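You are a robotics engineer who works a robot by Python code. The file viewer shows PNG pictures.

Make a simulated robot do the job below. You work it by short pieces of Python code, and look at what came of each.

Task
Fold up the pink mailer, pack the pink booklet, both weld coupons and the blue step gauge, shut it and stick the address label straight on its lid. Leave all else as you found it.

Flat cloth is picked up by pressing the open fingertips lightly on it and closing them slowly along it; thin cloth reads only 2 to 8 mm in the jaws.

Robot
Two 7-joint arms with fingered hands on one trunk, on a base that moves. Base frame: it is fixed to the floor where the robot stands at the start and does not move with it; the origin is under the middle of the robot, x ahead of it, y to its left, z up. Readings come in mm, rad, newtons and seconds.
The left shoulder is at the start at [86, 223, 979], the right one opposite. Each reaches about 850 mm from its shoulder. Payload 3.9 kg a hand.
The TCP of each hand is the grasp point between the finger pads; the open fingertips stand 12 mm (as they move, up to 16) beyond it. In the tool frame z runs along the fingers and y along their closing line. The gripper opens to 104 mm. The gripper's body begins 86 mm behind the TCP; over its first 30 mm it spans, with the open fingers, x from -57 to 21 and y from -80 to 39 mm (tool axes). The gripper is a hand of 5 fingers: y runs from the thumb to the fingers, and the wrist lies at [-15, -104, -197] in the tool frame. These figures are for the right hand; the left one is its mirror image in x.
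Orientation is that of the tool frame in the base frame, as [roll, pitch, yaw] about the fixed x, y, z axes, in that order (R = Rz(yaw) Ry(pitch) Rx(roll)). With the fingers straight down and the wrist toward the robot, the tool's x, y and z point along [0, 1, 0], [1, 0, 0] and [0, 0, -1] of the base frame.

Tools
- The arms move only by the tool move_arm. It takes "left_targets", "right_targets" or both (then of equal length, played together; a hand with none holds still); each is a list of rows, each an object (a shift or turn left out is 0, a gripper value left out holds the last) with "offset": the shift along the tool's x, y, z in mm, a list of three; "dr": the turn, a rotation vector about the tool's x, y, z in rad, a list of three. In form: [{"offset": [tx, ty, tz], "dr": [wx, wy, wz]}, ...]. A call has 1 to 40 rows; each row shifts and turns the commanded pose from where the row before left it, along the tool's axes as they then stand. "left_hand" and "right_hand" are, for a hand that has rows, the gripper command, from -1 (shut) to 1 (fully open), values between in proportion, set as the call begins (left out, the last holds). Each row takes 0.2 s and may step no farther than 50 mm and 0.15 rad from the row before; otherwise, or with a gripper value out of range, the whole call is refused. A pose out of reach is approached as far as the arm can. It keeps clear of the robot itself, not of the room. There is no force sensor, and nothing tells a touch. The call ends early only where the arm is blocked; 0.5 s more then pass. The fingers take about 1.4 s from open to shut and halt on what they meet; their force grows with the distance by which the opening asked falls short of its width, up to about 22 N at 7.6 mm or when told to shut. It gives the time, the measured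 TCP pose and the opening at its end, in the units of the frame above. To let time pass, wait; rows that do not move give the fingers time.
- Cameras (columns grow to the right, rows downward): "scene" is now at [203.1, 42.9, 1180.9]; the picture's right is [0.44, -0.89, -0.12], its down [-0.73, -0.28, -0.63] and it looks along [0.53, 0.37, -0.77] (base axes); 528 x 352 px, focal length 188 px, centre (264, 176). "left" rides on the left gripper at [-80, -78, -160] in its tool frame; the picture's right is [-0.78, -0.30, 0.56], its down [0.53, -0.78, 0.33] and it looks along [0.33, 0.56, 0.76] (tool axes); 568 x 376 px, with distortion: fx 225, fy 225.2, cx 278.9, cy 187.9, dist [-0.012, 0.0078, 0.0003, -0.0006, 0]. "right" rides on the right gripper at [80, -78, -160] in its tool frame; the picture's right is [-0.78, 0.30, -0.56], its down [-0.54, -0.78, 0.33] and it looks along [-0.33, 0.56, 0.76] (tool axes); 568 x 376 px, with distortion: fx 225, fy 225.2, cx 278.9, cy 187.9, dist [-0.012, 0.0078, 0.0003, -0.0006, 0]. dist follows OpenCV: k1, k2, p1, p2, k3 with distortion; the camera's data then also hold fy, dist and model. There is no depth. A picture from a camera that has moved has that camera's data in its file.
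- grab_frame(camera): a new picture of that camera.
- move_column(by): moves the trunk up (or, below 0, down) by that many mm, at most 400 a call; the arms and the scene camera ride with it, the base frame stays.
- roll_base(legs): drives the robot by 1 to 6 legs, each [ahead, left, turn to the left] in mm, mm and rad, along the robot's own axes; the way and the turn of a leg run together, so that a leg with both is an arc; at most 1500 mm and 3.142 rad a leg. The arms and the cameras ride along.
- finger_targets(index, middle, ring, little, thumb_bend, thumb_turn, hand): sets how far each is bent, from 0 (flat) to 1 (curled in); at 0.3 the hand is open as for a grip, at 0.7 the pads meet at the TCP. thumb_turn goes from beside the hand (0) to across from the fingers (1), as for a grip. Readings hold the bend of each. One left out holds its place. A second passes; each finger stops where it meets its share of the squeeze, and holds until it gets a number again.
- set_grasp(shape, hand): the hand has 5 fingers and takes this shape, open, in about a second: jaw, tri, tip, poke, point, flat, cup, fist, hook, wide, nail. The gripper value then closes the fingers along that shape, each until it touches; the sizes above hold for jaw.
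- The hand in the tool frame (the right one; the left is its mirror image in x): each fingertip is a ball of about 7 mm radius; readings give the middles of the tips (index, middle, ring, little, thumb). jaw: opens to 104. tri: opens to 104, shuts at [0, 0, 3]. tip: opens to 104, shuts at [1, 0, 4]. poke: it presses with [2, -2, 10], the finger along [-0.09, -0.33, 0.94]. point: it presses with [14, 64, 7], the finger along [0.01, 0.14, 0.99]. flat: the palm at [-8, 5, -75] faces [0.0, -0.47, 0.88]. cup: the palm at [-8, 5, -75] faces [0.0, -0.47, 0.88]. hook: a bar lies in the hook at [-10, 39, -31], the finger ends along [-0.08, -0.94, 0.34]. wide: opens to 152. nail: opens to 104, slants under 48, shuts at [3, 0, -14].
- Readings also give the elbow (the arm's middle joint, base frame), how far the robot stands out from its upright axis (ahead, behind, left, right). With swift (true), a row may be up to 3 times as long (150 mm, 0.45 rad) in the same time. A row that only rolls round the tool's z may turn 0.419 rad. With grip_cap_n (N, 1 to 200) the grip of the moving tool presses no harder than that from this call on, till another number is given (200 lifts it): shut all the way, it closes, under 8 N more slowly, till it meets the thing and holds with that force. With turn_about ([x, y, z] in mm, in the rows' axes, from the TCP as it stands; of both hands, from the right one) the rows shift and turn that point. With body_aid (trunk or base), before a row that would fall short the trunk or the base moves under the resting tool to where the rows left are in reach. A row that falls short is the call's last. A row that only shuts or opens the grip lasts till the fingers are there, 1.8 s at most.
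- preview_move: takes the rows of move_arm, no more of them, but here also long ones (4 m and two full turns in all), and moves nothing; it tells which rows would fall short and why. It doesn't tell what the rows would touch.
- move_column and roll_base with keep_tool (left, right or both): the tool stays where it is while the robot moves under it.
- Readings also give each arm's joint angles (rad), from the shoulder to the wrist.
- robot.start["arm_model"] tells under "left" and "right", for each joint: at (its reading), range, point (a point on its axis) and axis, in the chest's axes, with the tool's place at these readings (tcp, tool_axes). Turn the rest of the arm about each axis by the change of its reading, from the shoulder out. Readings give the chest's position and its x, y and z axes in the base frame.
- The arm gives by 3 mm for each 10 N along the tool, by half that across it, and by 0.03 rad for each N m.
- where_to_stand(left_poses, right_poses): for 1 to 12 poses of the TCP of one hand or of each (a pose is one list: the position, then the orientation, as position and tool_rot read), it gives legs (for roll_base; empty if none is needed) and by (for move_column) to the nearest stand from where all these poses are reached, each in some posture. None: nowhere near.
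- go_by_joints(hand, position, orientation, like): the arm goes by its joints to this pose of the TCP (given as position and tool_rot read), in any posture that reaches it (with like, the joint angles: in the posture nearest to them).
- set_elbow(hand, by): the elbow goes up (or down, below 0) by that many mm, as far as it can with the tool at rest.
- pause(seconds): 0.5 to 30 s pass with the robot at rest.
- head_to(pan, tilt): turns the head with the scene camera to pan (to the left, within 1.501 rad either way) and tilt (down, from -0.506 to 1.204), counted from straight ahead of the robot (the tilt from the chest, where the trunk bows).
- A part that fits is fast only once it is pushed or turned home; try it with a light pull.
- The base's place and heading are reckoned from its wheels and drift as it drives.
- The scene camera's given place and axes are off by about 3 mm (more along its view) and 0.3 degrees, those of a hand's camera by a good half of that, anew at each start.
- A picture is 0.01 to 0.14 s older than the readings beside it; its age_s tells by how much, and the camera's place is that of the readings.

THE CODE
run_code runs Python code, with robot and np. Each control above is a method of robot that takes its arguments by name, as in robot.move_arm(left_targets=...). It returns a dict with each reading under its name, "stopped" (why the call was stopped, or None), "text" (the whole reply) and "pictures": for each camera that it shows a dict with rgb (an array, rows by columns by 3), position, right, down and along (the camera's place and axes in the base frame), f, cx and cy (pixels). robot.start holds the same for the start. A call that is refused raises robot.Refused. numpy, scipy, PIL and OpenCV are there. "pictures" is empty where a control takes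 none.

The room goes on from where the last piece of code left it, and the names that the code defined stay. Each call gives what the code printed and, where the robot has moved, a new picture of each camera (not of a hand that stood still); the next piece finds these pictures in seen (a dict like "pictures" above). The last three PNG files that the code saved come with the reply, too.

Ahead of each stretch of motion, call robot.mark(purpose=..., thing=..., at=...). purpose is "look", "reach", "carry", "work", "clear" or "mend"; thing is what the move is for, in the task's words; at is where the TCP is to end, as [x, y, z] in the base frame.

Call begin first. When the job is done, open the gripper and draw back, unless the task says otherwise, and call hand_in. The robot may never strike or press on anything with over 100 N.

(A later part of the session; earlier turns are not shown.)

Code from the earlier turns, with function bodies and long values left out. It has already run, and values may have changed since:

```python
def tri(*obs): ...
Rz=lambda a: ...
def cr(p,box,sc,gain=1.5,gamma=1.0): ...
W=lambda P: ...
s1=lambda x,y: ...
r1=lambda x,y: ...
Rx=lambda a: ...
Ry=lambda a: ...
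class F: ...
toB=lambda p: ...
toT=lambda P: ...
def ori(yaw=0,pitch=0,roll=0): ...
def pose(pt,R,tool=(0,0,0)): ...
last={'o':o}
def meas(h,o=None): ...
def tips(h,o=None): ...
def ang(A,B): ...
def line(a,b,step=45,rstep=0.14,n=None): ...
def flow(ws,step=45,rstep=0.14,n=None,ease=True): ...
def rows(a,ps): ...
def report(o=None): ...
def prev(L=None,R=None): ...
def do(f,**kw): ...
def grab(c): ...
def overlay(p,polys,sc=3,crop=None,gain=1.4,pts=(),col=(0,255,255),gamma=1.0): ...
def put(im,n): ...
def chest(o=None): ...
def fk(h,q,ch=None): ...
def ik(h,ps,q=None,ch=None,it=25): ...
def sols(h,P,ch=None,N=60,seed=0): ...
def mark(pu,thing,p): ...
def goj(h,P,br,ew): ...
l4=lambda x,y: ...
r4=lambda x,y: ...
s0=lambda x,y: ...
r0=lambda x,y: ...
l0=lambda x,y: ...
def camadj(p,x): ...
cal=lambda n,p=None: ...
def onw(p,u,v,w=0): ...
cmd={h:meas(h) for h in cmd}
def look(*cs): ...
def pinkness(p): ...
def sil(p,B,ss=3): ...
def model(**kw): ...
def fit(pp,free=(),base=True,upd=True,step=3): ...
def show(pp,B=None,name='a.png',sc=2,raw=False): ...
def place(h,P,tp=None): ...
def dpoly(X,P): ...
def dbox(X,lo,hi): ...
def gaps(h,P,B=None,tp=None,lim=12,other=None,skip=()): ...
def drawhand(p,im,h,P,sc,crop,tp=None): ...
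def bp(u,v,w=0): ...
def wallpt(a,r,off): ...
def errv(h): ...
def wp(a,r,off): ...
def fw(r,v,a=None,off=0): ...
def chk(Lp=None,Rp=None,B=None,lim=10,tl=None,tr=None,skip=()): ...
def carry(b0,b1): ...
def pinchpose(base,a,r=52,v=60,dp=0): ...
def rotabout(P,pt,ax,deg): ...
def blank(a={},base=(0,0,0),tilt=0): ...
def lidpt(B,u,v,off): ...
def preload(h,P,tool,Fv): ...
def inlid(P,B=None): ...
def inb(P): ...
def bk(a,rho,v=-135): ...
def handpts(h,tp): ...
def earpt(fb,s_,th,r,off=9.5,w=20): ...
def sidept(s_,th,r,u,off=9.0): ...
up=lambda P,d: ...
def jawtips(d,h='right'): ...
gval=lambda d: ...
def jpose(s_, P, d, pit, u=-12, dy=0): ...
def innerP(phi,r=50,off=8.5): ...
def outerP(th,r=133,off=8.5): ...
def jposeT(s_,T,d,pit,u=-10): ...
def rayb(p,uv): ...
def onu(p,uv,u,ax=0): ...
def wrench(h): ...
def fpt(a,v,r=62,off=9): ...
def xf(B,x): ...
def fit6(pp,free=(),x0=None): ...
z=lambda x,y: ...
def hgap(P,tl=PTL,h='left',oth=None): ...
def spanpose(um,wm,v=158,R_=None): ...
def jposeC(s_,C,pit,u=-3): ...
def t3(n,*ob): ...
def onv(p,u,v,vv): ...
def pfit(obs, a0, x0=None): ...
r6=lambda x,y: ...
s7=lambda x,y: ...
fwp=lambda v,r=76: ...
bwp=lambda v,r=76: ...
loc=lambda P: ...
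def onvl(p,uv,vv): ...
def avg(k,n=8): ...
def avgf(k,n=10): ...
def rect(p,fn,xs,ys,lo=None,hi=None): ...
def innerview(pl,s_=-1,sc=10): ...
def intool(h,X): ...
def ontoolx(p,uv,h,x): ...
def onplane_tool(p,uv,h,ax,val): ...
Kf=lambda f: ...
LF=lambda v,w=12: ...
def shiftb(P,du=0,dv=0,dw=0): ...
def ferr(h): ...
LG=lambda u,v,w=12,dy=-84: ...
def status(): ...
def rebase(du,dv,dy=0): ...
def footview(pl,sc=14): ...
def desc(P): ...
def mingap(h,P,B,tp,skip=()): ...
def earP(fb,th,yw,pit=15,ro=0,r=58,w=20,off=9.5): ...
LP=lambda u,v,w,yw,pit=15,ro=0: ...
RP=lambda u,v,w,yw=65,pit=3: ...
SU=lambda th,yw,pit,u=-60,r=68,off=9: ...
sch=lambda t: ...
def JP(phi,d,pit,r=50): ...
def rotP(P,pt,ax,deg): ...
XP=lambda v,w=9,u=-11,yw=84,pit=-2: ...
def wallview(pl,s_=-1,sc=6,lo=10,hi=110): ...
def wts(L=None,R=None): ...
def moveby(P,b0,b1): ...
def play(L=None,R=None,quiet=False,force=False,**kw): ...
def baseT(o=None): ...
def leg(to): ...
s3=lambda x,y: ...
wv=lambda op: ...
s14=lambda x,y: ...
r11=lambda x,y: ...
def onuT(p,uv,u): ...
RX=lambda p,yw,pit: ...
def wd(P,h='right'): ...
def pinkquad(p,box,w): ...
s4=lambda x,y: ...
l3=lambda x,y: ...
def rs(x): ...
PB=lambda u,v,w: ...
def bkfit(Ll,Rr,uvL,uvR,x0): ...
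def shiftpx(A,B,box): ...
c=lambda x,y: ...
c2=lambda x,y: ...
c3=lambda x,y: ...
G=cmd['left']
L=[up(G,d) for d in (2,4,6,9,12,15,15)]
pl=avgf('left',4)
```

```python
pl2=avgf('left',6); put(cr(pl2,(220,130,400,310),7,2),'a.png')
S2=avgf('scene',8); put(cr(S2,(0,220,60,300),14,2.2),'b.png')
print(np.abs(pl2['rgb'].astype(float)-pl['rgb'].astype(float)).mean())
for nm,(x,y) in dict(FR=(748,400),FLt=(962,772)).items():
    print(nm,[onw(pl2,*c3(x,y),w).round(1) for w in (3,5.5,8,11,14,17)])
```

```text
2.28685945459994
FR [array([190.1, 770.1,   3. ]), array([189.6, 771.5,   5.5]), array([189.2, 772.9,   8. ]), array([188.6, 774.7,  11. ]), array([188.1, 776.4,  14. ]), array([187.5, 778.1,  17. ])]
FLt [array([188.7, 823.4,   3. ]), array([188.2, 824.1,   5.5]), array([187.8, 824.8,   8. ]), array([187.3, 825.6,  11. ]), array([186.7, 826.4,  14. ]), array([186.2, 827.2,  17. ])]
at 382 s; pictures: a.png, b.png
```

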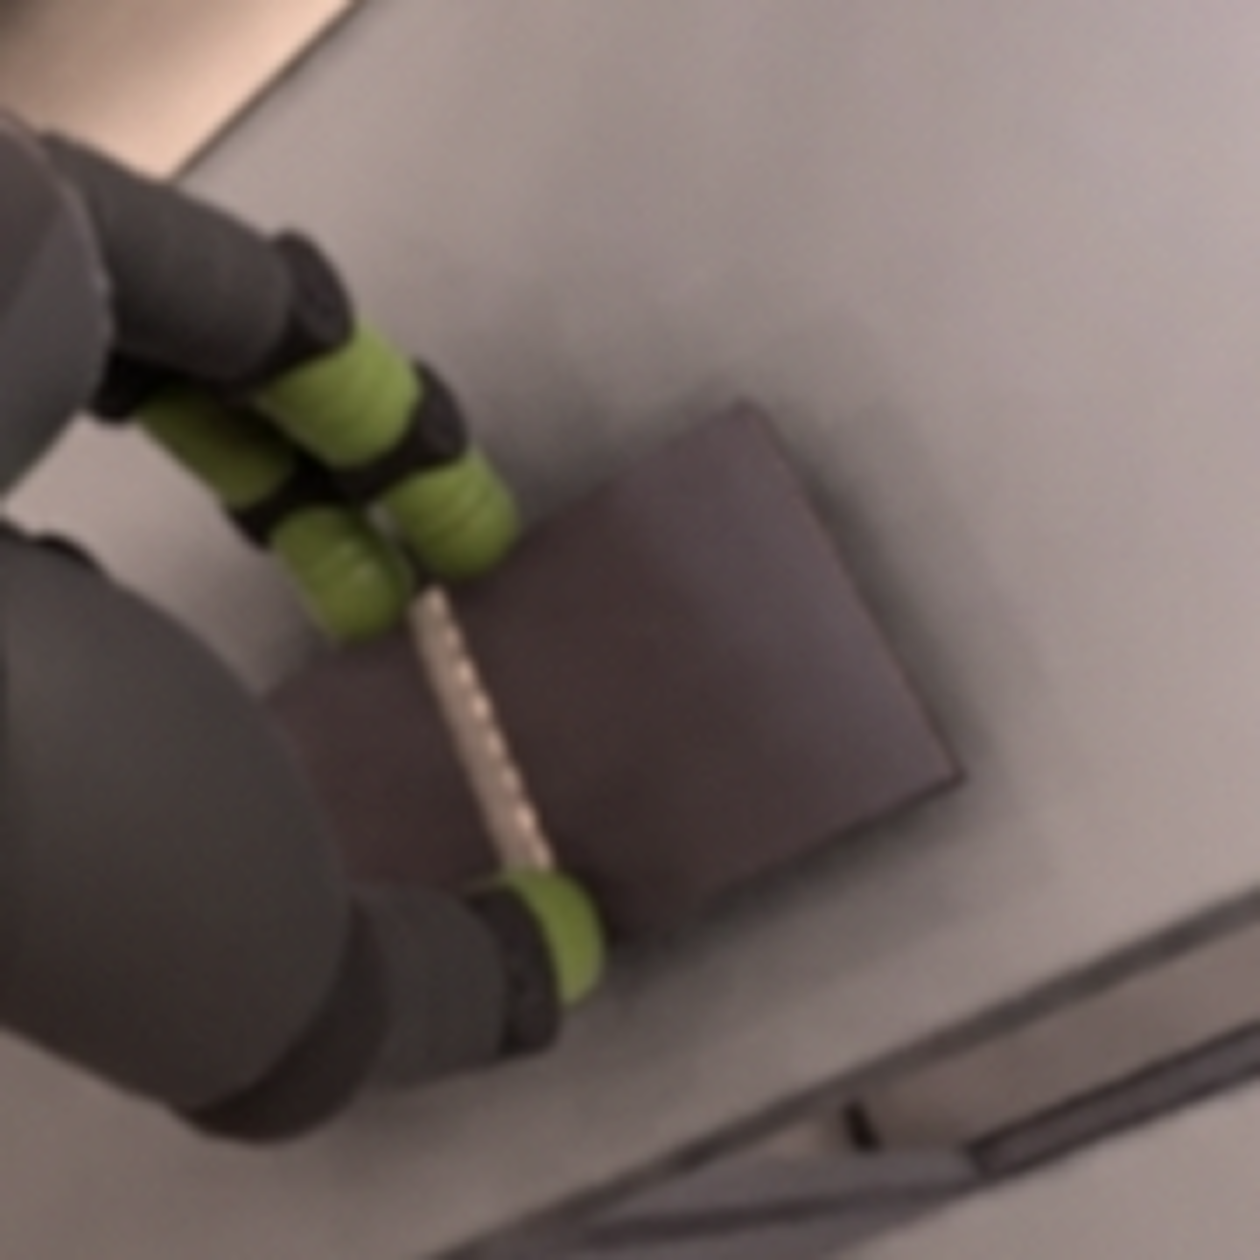

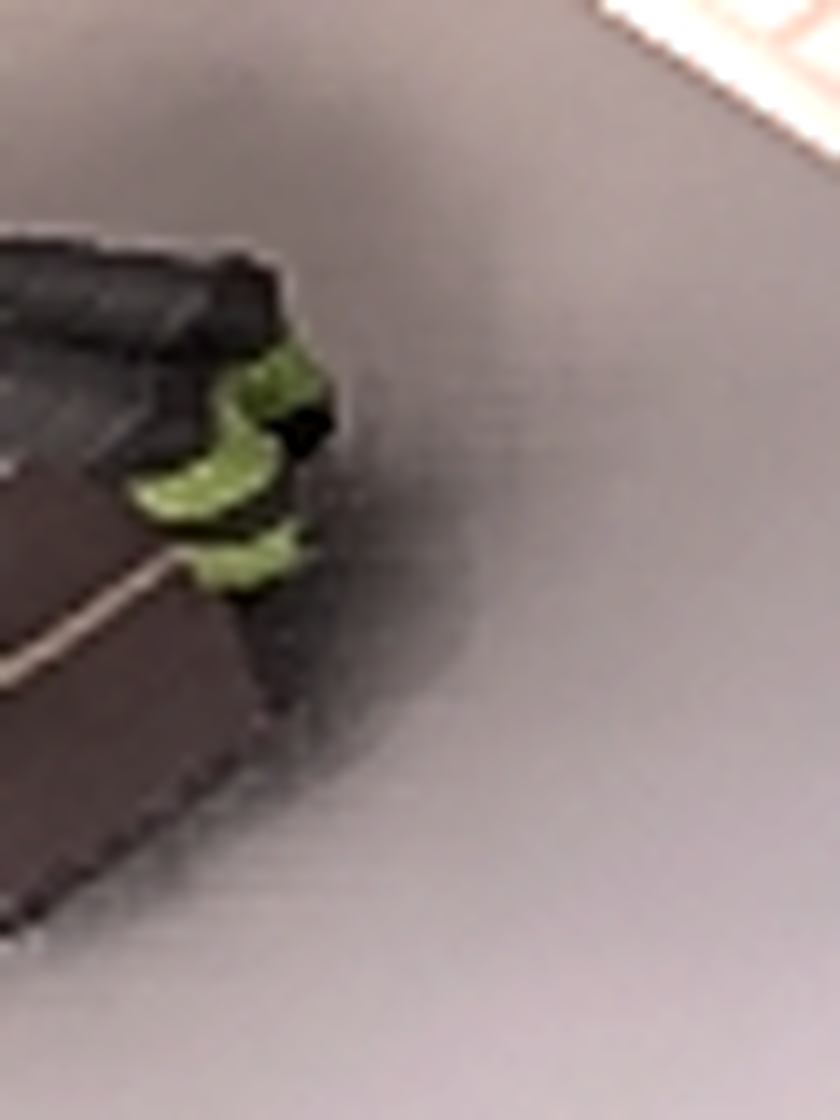

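```python
mark('mend','left weld coupon',pose((238,799,30),ori(-90)))
G=cmd['left']
L=[shiftb(G,0,0,-3),shiftb(G,0,2,-3),shiftb(G,0,4,3),shiftb(G,0,7,12)]
play(L,None,left_hand=gval(84),quiet=True)
do('set_grasp',shape='nail',hand='left'); print(last['o']['left_fingertips'],last['o']['left_bend'],last['o']['left_width']); report()
pl=avgf('left',4); put(cr(pl,(220,130,400,310),7,2),'a.png')
```

```text
[[-1.1, 58.0, 2.7], [9.1, -4.7, -46.1], [24.5, -7.6, -55.8], [36.9, -8.8, -61.6], [-0.1, -58.5, 1.9]] [0.31, 0.92, 0.95, 0.96, 0.3, 0.97] 103.7
left tcp [235.6 798.8  28.6] err [ 0.2 -6.6 -9.4] rot err 0.009 w 103.7 elbow [-37.1 891.4 328.4] q [1.758, 1.752, -2.152, 0.934, 2.478, -1.285, -1.761]
right tcp [-344.6  249.2  -51.1] err [-3.5 -2.   1.2] rot err 0.004 w 47.2 elbow [-765.4  107.   224. ] q [0.709, 1.145, -1.684, 2.227, -0.567, -0.286, 1.37]
t 384.2 stopped None []
at 384 s; pictures: scene, left, a.png
```

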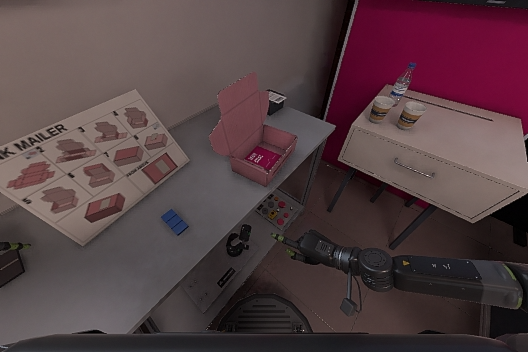

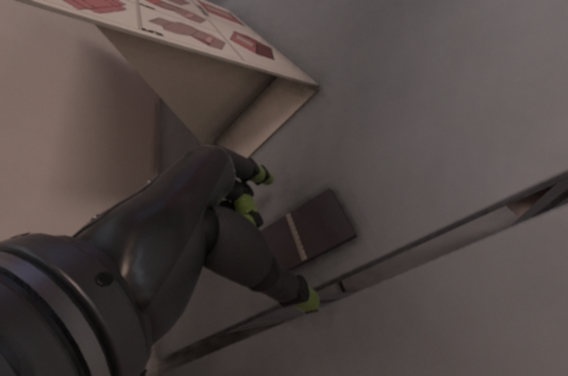

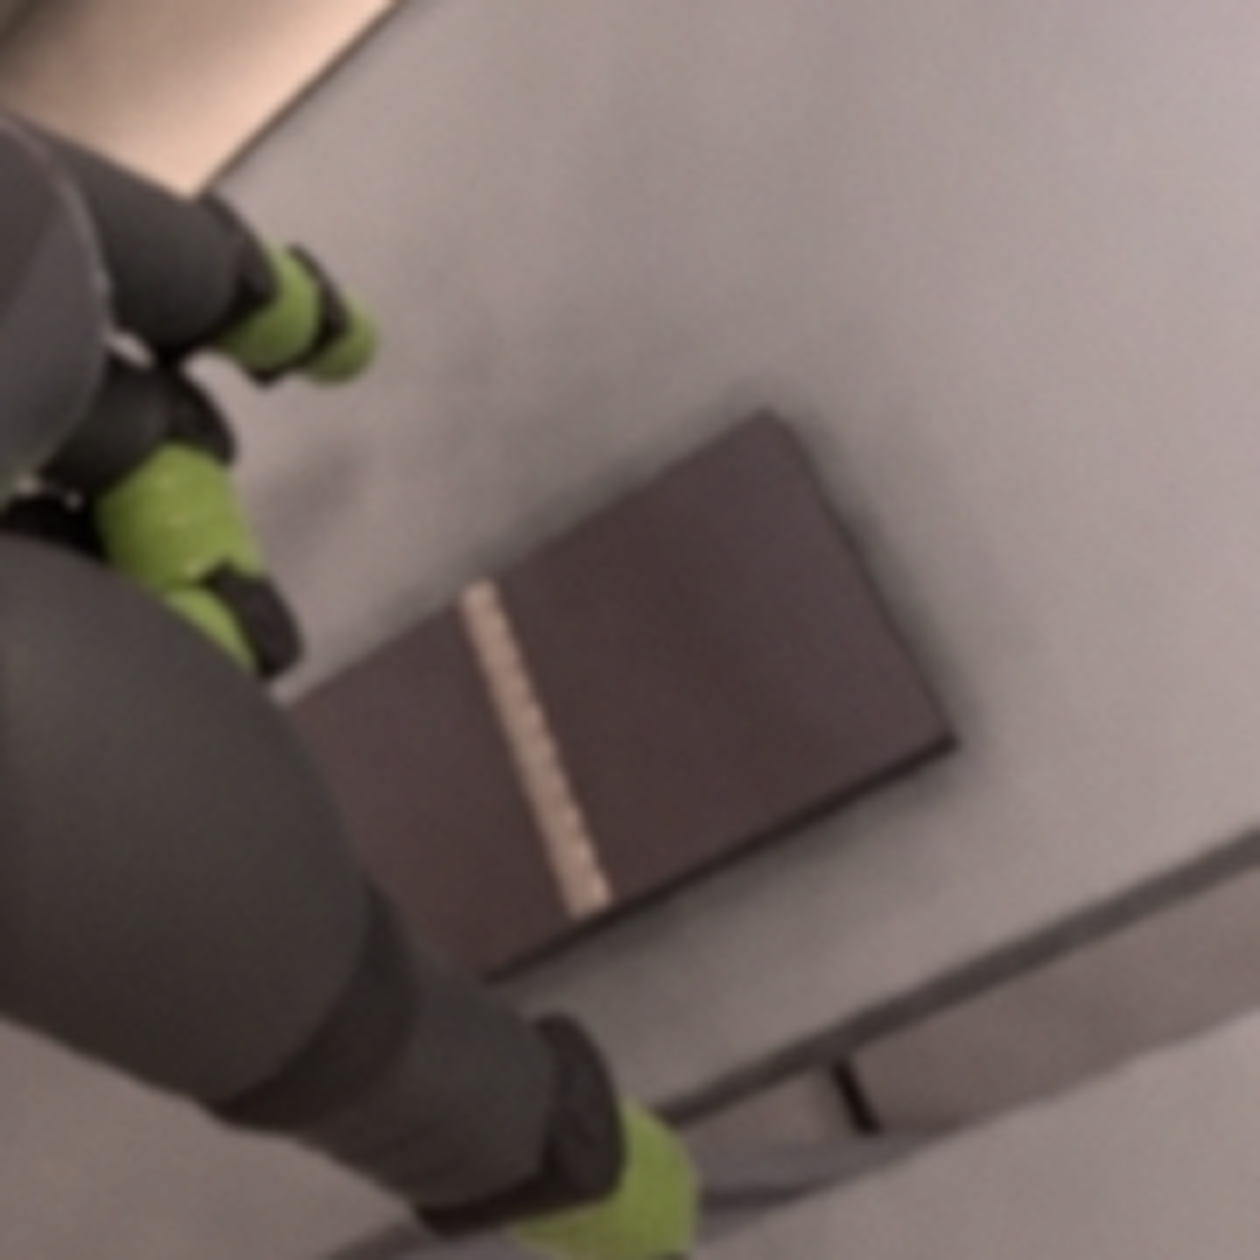

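```python
for nm,(x,y) in dict(FR=(770,408),FLt=(950,730),b1=(477,590),b2=(592,908),e1=(660,1113),e2=(1258,828),f1=(700,1228),f2=(1258,1010)).items():
    print(nm,[onw(pl,*c3(x,y),w).round(1) for w in (-2.5,5.5)])
G=cmd['left']
play([shiftb(G,2,0,0)]*3,None,left_hand=58/52-1,grip_cap_n=10); print(last['o']['left_fingertips'],last['o']['left_bend']); print(tips('left').round(1))
pl=avgf('left',6); put(cr(pl,(220,130,400,310),7,2),'a.png')
```

```text
FR [array([190.2, 769. ,  -2.5]), array([188.8, 773.5,   5.5])]
FLt [array([189.6, 819.9,  -2.5]), array([188.2, 822.3,   5.5])]
b1 [array([241.7, 768.7,  -2.5]), array([238.2, 773.2,   5.5])]
b2 [array([242.4, 818.7,  -2.5]), array([238.8, 821.1,   5.5])]
e1 [array([243.5, 844.9,  -2.5]), array([239.9, 846.2,   5.5])]
e2 [array([165.6, 844.5,  -2.5]), array([165.2, 845.9,   5.5])]
f1 [array([243.8, 858.2,  -2.5]), array([240.2, 859. ,   5.5])]
f2 [array([175.4, 860.3,  -2.5]), array([174.6, 861. ,   5.5])]
left tcp [238.  797.6  30. ] err [ 0.7 -8.  -8. ] rot err 0.009 w 60.5 elbow [-32.7 887.4 324.4] q [1.759, 1.74, -2.164, 0.916, 2.492, -1.29, -1.772]
right tcp [-344.6  249.2  -51.1] err [-3.5 -2.   1.2] rot err 0.004 w 47.2 elbow [-765.4  107.   224. ] q [0.709, 1.147, -1.684, 2.227, -0.569, -0.286, 1.372]
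t 385.3 stopped None ["left joints allow a turn about the tool's z of: [0.698, -1.047]"]
[[0.1, 35.8, -6.3], [9.4, -4.3, -47.1], [24.5, -7.6, -55.8], [36.9, -8.8, -61.6], [-0.5, -39.1, -3.4]] [0.52, 0.93, 0.95, 0.96, 0.38, 1.0]
[[238.  761.9  36.6]
 [247.6 802.3  77.1]
 [262.7 805.6  85.7]
 [275.1 806.8  91.5]
 [237.6 836.8  33.1]]
at 385 s; pictures: scene, left, a.png
```

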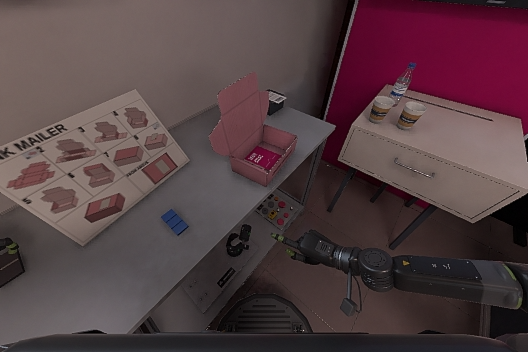

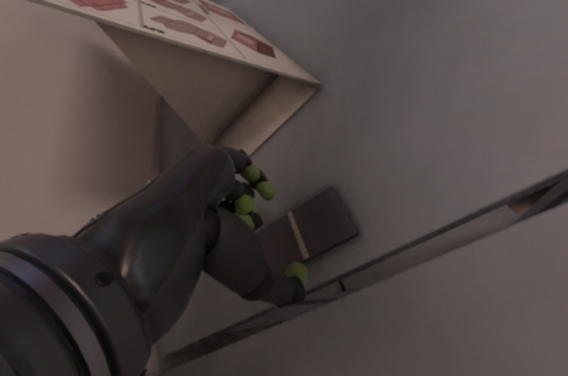

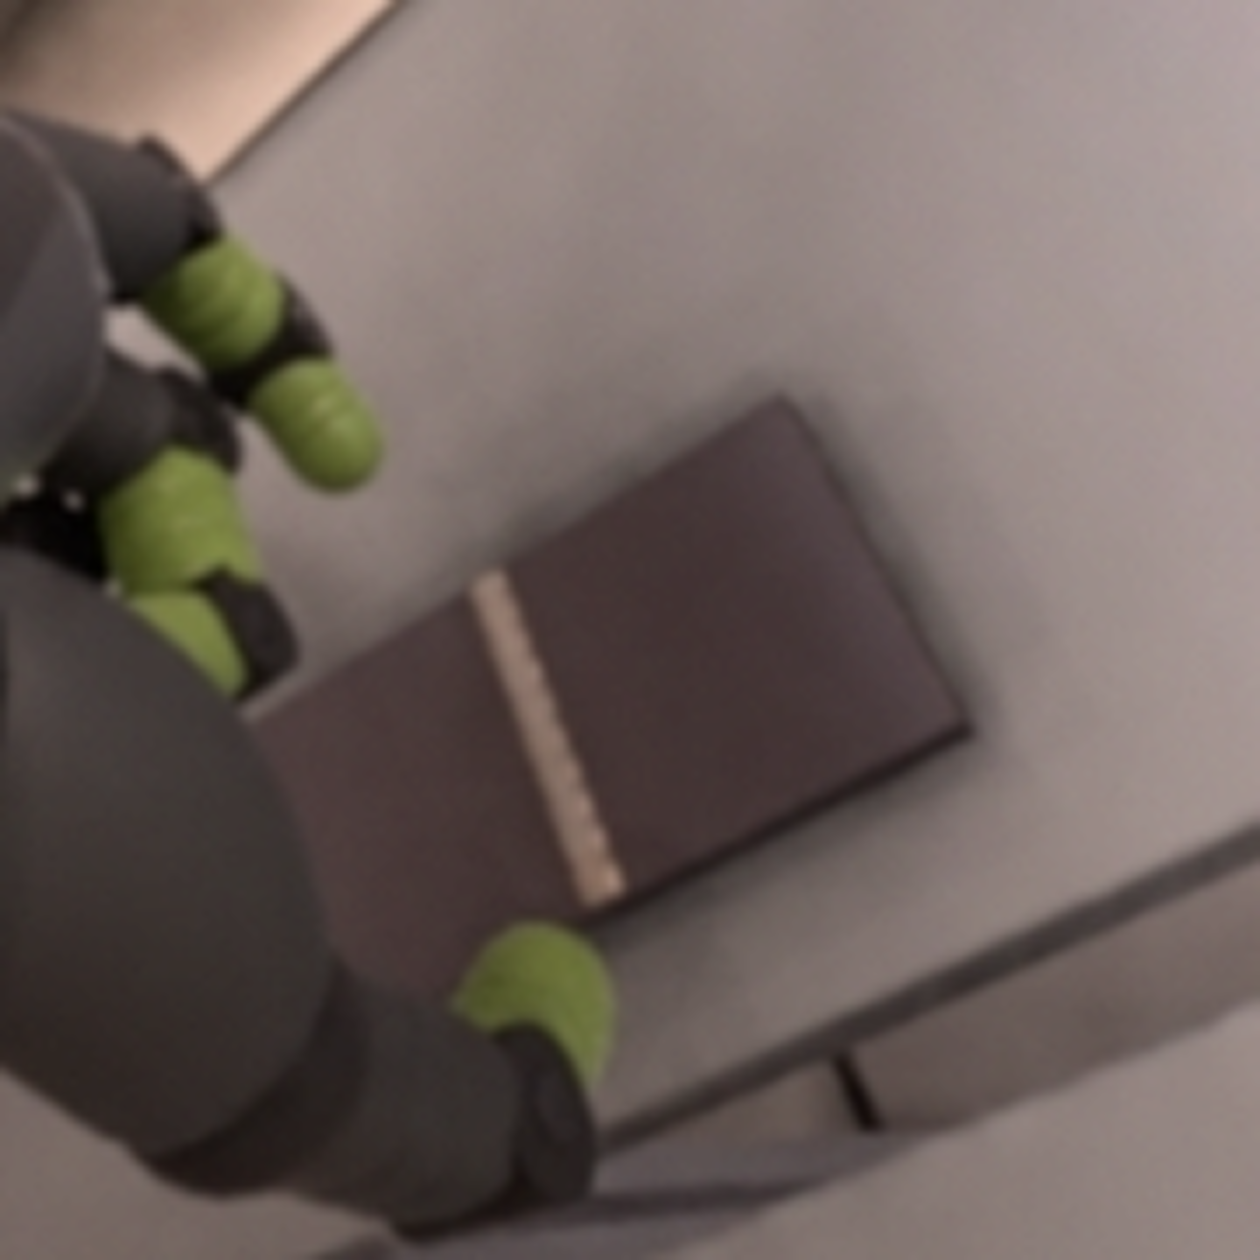

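```python
G=cmd['left']
G1=rotP(G,G[0],np.array([1.,0,0]),1.5); G1=(np.array([237.5,804.3,4.5]),G1[1])
L=flow([G,G1],9)+[G1]
play(L,None); print(last['o']['left_fingertips'],last['o']['left_bend']); print(tips('left').round(1))
pl=avgf('left',6); put(cr(pl,(220,130,400,310),7,2),'a.png')
```

```text
left tcp [237.1 795.9  -1.9] err [-0.4 -8.4 -6.4] rot err 0.014 w 57.8 elbow [-19.  872.3 325.9] q [1.744, 1.676, -2.344, 0.876, 2.663, -1.208, -1.869]
right tcp [-344.9  249.3  -51.2] err [-3.7 -1.9  1.1] rot err 0.004 w 47.2 elbow [-765.4  107.   224. ] q [0.71, 1.145, -1.686, 2.227, -0.567, -0.288, 1.37]
t 387.2 stopped None ["left joints allow a turn about the tool's z of: [0.175, -1.047]"]
[[0.2, 35.3, -6.8], [9.4, -4.3, -47.1], [24.4, -7.5, -54.7], [36.0, -8.4, -62.0], [0.6, -37.7, -6.8]] [0.52, 0.93, 0.95, 0.96, 0.38, 1.0]
[[237.3 760.5   4.5]
 [246.7 799.6  45.3]
 [261.7 802.7  52.8]
 [273.3 803.5  60.1]
 [237.8 833.5   5.4]]
at 387 s; pictures: scene, left, a.png
```

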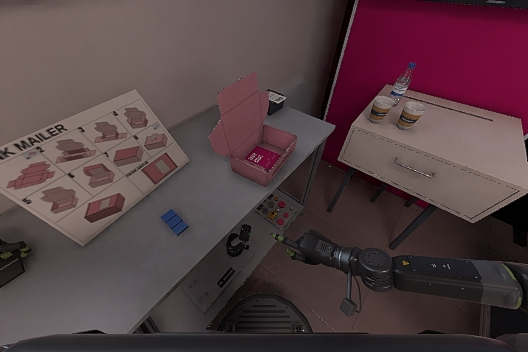

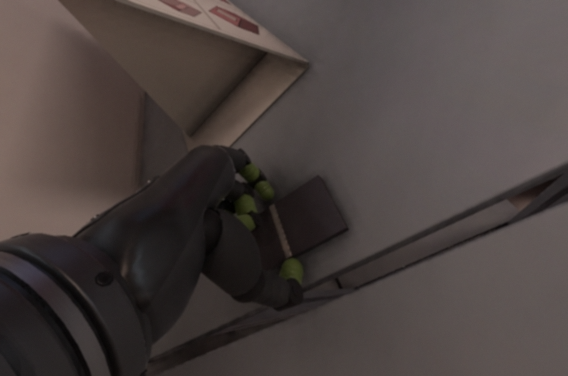

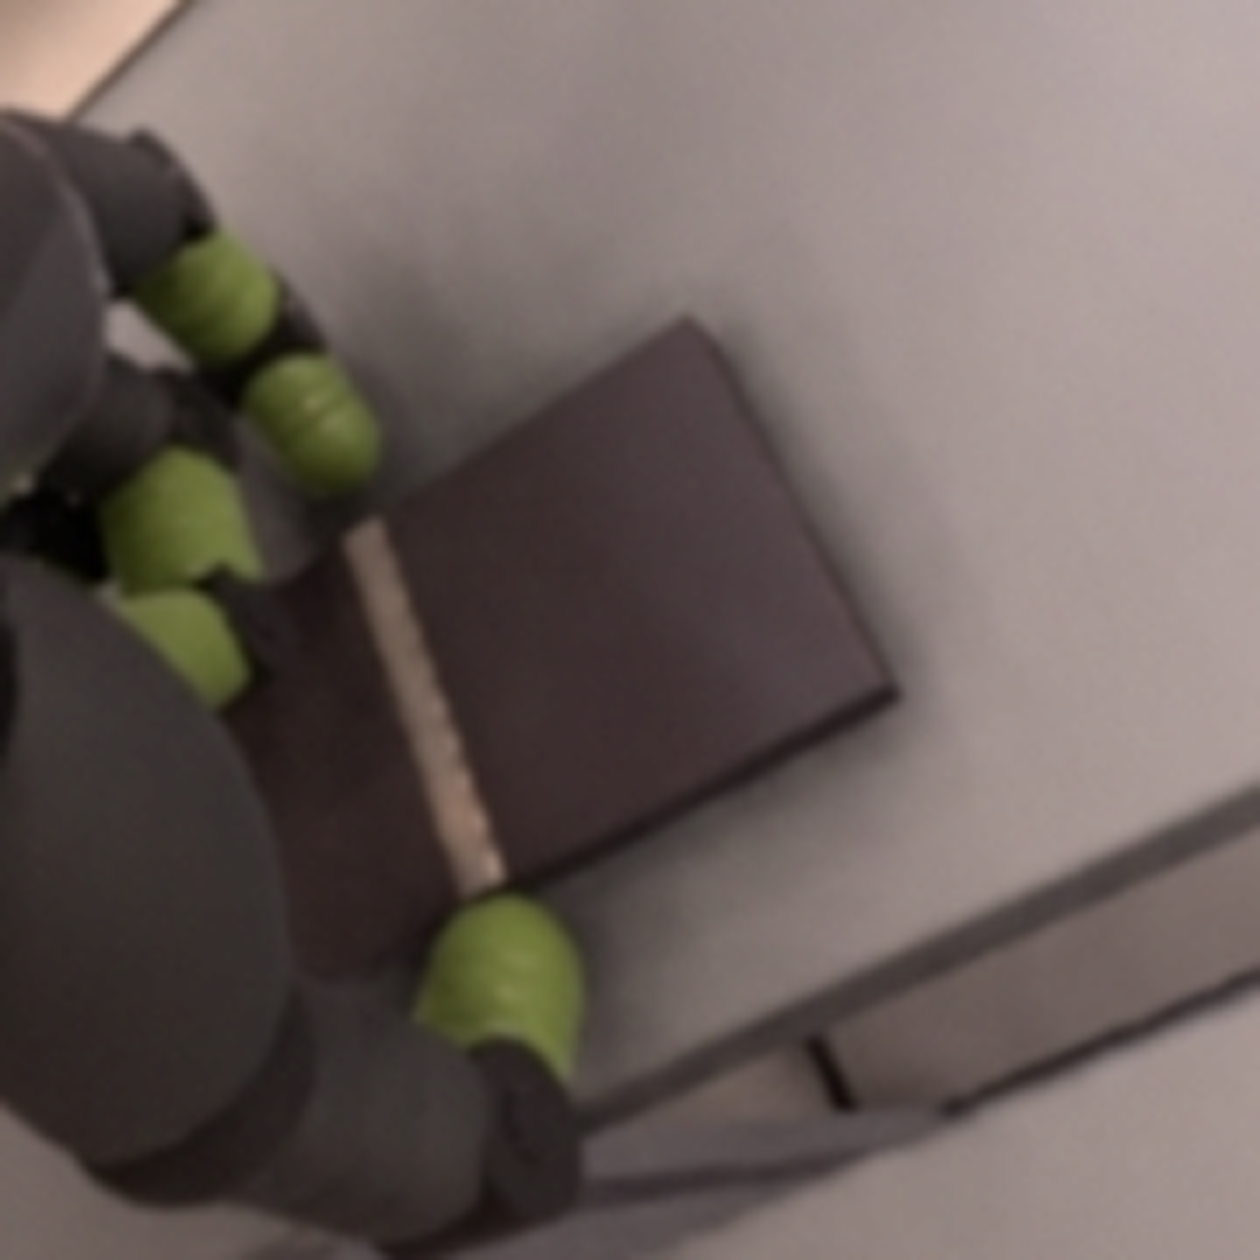

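```python
G=shiftb(cmd['left'],0.5,0.5,-2.5)
play([G],None); print(tips('left')[[0,4]].round(1))
play([up(G,-1),up(G,-2),up(G,-2),up(G,-2),up(G,-2)],None,left_hand=-1,grip_cap_n=7.5); print(last['o']['left_fingertips'],last['o']['left_bend']); print(tips('left')[[0,4]].round(1))
pl=avgf('left',6); put(cr(pl,(220,130,400,310),7,2),'a.png'); pl0=pl
```

```text
left tcp [237.3 796.   -2. ] err [-0.7 -8.9 -4. ] rot err 0.020 w 57.9 elbow [-17.4 874.2 325.5] q [1.744, 1.665, -2.365, 0.862, 2.693, -1.211, -1.887]
right tcp [-344.2  248.7  -50.7] err [-3.  -2.5  1.6] rot err 0.004 w 47.2 elbow [-765.4  107.   224. ] q [0.71, 1.145, -1.686, 2.227, -0.565, -0.288, 1.37]
t 387.7 stopped None ["left joints allow a turn about the tool's z of: [0.175, -1.047]"]
[[237.5 760.6   4.6]
 [237.  832.4   6.1]]
left tcp [239.3 797.7  -7.7] err [ 1.4 -7.2 -7.7] rot err 0.013 w 43.7 elbow [-14.6 872.1 328.7] q [1.738, 1.655, -2.386, 0.859, 2.71, -1.199, -1.897]
right tcp [-344.   248.5  -50.6] err [-2.8 -2.7  1.7] rot err 0.004 w 47.2 elbow [-765.4  107.   224. ] q [0.709, 1.147, -1.684, 2.227, -0.569, -0.286, 1.372]
t 389.2 stopped None ["left joints allow a turn about the tool's z of: [0.524, -1.047]"]
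[[-1.2, 29.6, -14.0], [8.7, -3.6, -53.5], [25.0, -6.7, -60.6], [36.2, -7.7, -66.3], [-0.7, -29.5, -13.5]] [0.62, 0.97, 0.99, 1.0, 0.41, 1.0]
[[238.1 767.9   5.9]
 [238.7 827.    6.3]]
at 389 s; pictures: scene, left, a.png
```

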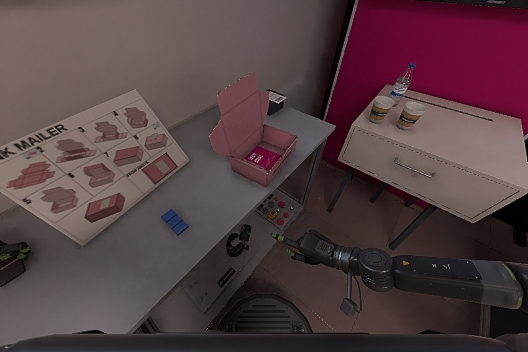

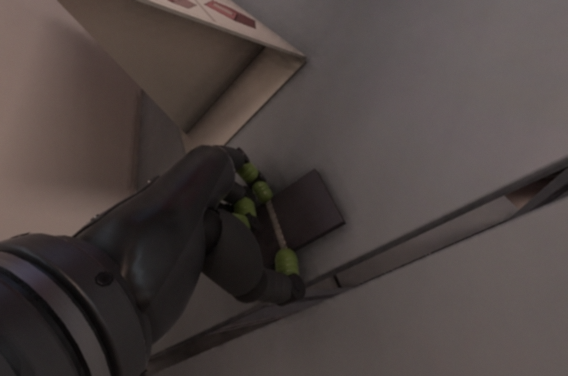

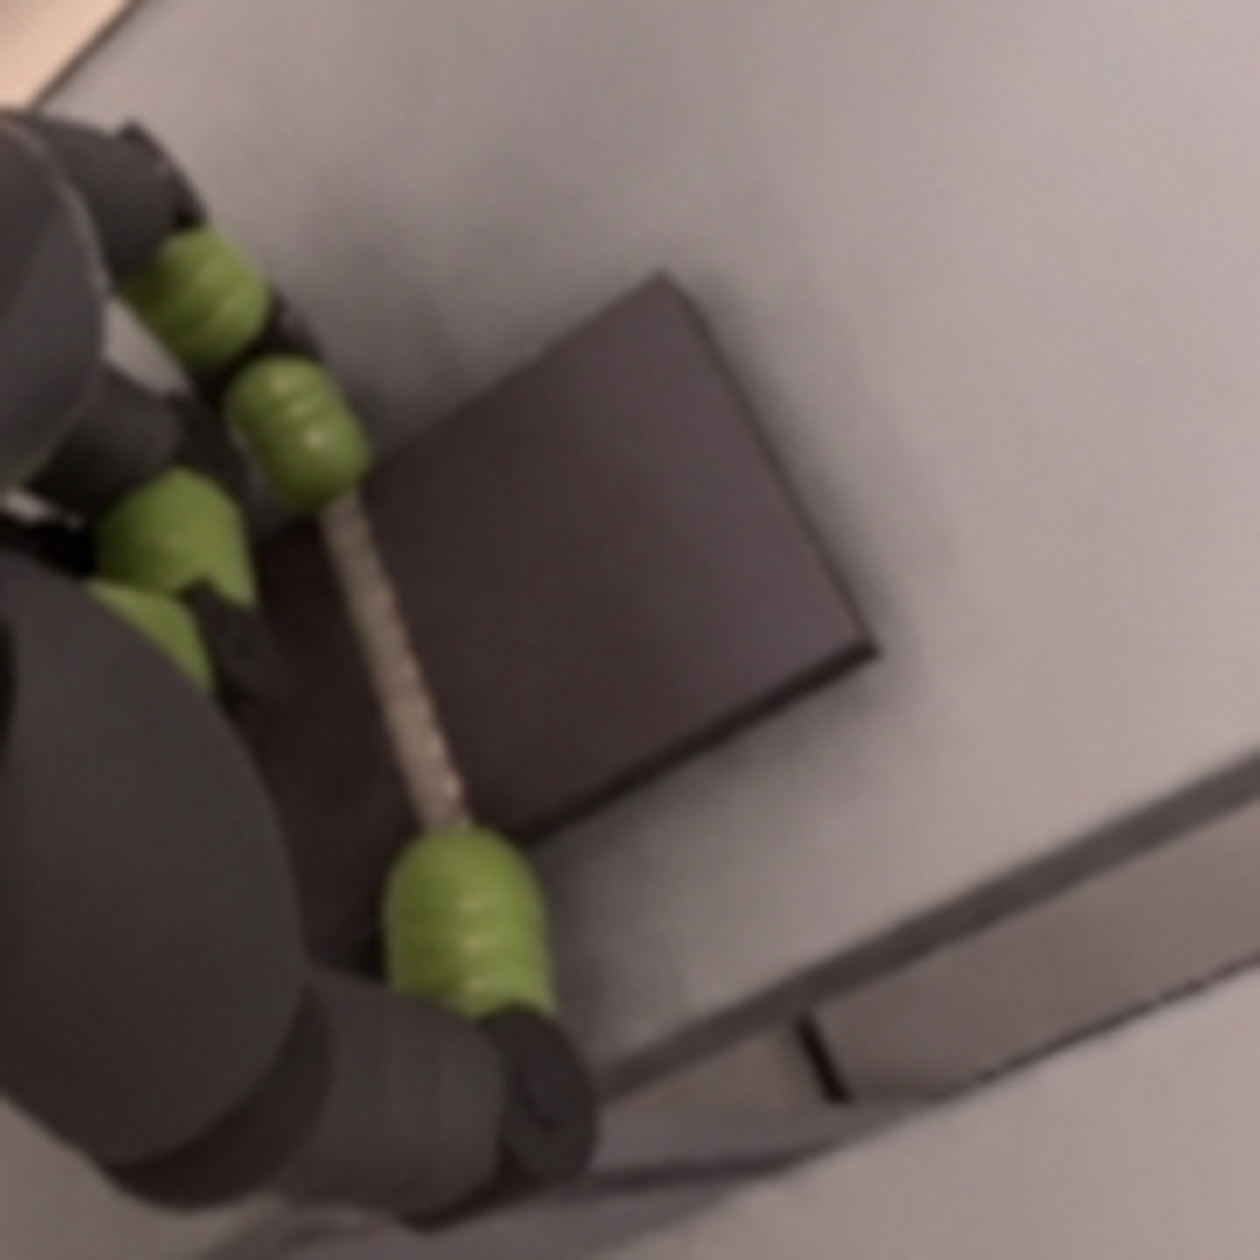

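```python
G=cmd['left']
play([up(G,d) for d in (4,10,17,17,17)],None); print(last['o']['left_fingertips'],last['o']['left_bend']); print(tips('left')[[0,4]].round(1))
pl=avgf('left',6); put(cr(pl,(220,130,400,310),7,2),'a.png')
S2=avgf('scene',8); put(cr(S2,(0,220,60,300),14,2.2),'b.png')
```

```text
left tcp [239.6 797.4   9.2] err [ 1.7 -7.4 -7.8] rot err 0.013 w 43.5 elbow [-23.4 879.2 329.5] q [1.745, 1.696, -2.269, 0.888, 2.583, -1.236, -1.824]
right tcp [-343.9  248.4  -50.6] err [-2.7 -2.7  1.7] rot err 0.004 w 47.2 elbow [-764.3  110.1  226.5] q [0.707, 1.147, -1.682, 2.227, -0.569, -0.284, 1.372]
t 390.3 stopped None ["left joints allow a turn about the tool's z of: [0.698, -1.047]"]
[[-1.1, 30.3, -13.1], [9.8, -2.7, -57.6], [26.2, -4.4, -65.1], [35.8, -6.7, -69.9], [-1.5, -29.1, -13.5]] [0.61, 1.0, 1.0, 1.0, 0.42, 1.0]
[[238.5 766.9  21.9]
 [238.3 826.3  23.2]]
at 390 s; pictures: scene, left, a.png, b.png
```

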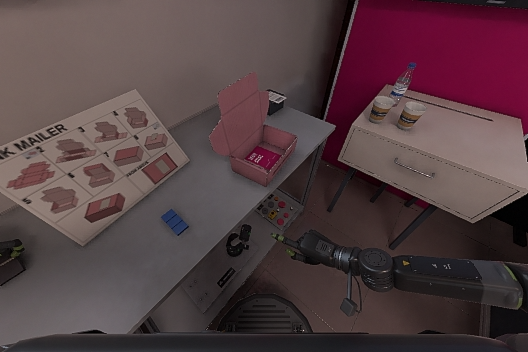

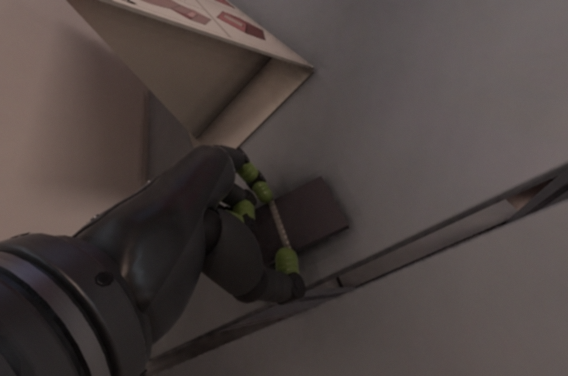

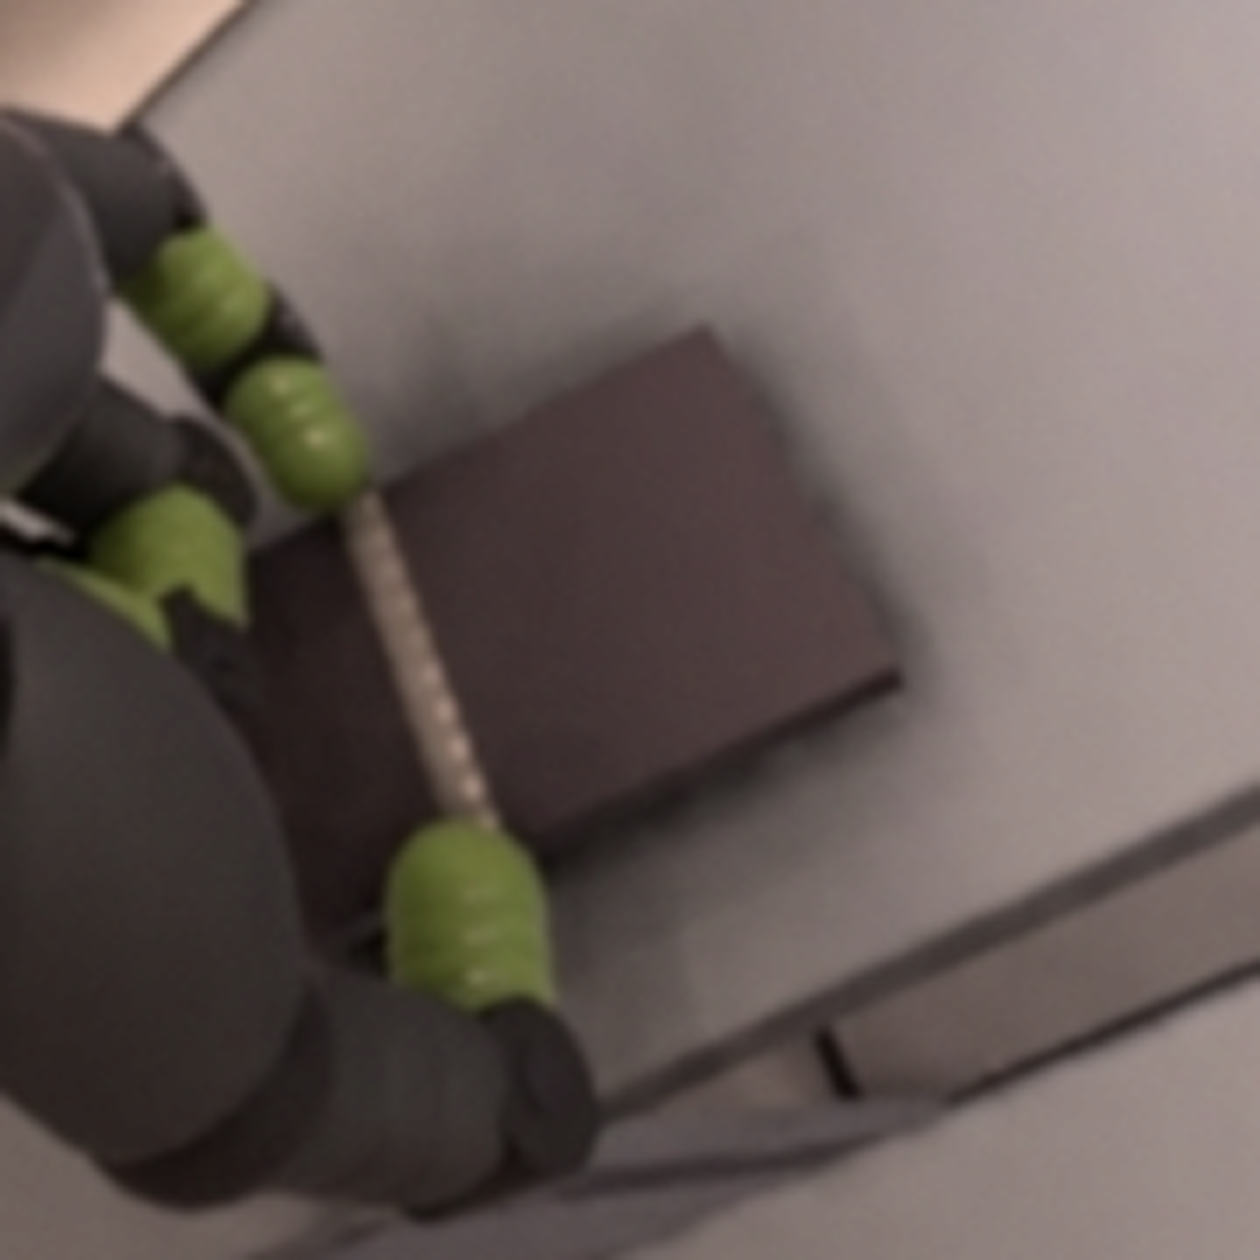

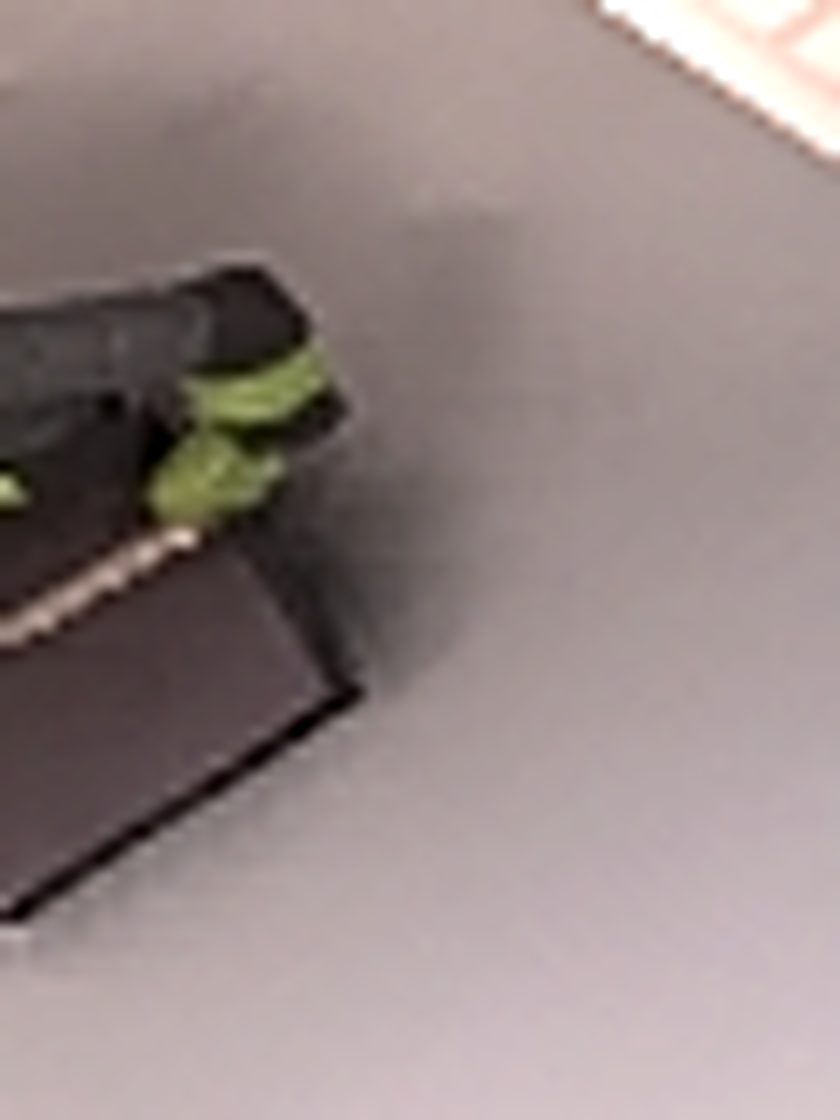

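```python
for nm,(x,y) in dict(FR=(708,325),FLt=(890,662),FLb=(902,683),b1=(365,500),b2=(470,820)).items():
    print(nm,[onw(pl,*c3(x,y),w).round(1) for w in (-2.5,3.5,8,12,16,20)])
c4=lambda x,y:(0+x/14-0.5,220+y/14-0.5)
print(toT(tri((pl,*c3(708,325)),(S2,*c4(345,680)))[0]) if isinstance(tri((pl,*c3(708,325)),(S2,*c4(345,680))),tuple) else toT(tri((pl,*c3(708,325)),(S2,*c4(345,680)))))
for nm,(x,y) in dict(FR=(665,270),FLt=(865,635),FLb=(880,655),b1=(338,510),b2=(445,825)).items():
    print('before',nm,[onw(pl0,*c3(x,y),w).round(1) for w in (-2.5,3.5,5.5)])
put(cr(pl,(245,175,315,285),12,2.8),'a.png');put(cr(pl0,(245,175,315,285),12,2.8),'b.png')
```

```text
FR [array([193. , 765.1,  -2.5]), array([191.9, 768.8,   3.5]), array([191. , 771.6,   8. ]), array([190.3, 774.1,  12. ]), array([189.5, 776.6,  16. ]), array([188.8, 779. ,  20. ])]
FLt [array([192.9, 816. ,  -2.5]), array([191.7, 818. ,   3.5]), array([190.9, 819.4,   8. ]), array([190.2, 820.8,  12. ]), array([189.4, 822.1,  16. ]), array([188.7, 823.4,  20. ])]
FLb [array([192.8, 818.7,  -2.5]), array([191.7, 820.6,   3.5]), array([190.8, 822. ,   8. ]), array([190.1, 823.3,  12. ]), array([189.3, 824.6,  16. ]), array([188.6, 825.8,  20. ])]
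b1 [array([248.9, 757.9,  -2.5]), array([245.9, 761.9,   3.5]), array([243.6, 764.9,   8. ]), array([241.6, 767.5,  12. ]), array([239.6, 770.1,  16. ]), array([237.6, 772.8,  20. ])]
b2 [array([250. , 807.7,  -2.5]), array([246.9, 810. ,   3.5]), array([244.6, 811.7,   8. ]), array([242.6, 813.2,  12. ]), array([240.5, 814.7,  16. ]), array([238.5, 816.2,  20. ])]
[192.9 769.1   6.7]
before FR [array([191.3, 766.2,  -2.5]), array([190.1, 770.3,   3.5]), array([189.7, 771.7,   5.5])]
before FLt [array([190.7, 817.9,  -2.5]), array([189.6, 820. ,   3.5]), array([189.2, 820.7,   5.5])]
before FLb [array([190.3, 820.5,  -2.5]), array([189.2, 822.5,   3.5]), array([188.8, 823.2,   5.5])]
before b1 [array([244.2, 768.6,  -2.5]), array([241. , 772.6,   3.5]), array([239.9, 773.9,   5.5])]
before b2 [array([244.2, 813.3,  -2.5]), array([241. , 815.5,   3.5]), array([239.9, 816.3,   5.5])]
at 390 s; pictures: a.png, b.png
```

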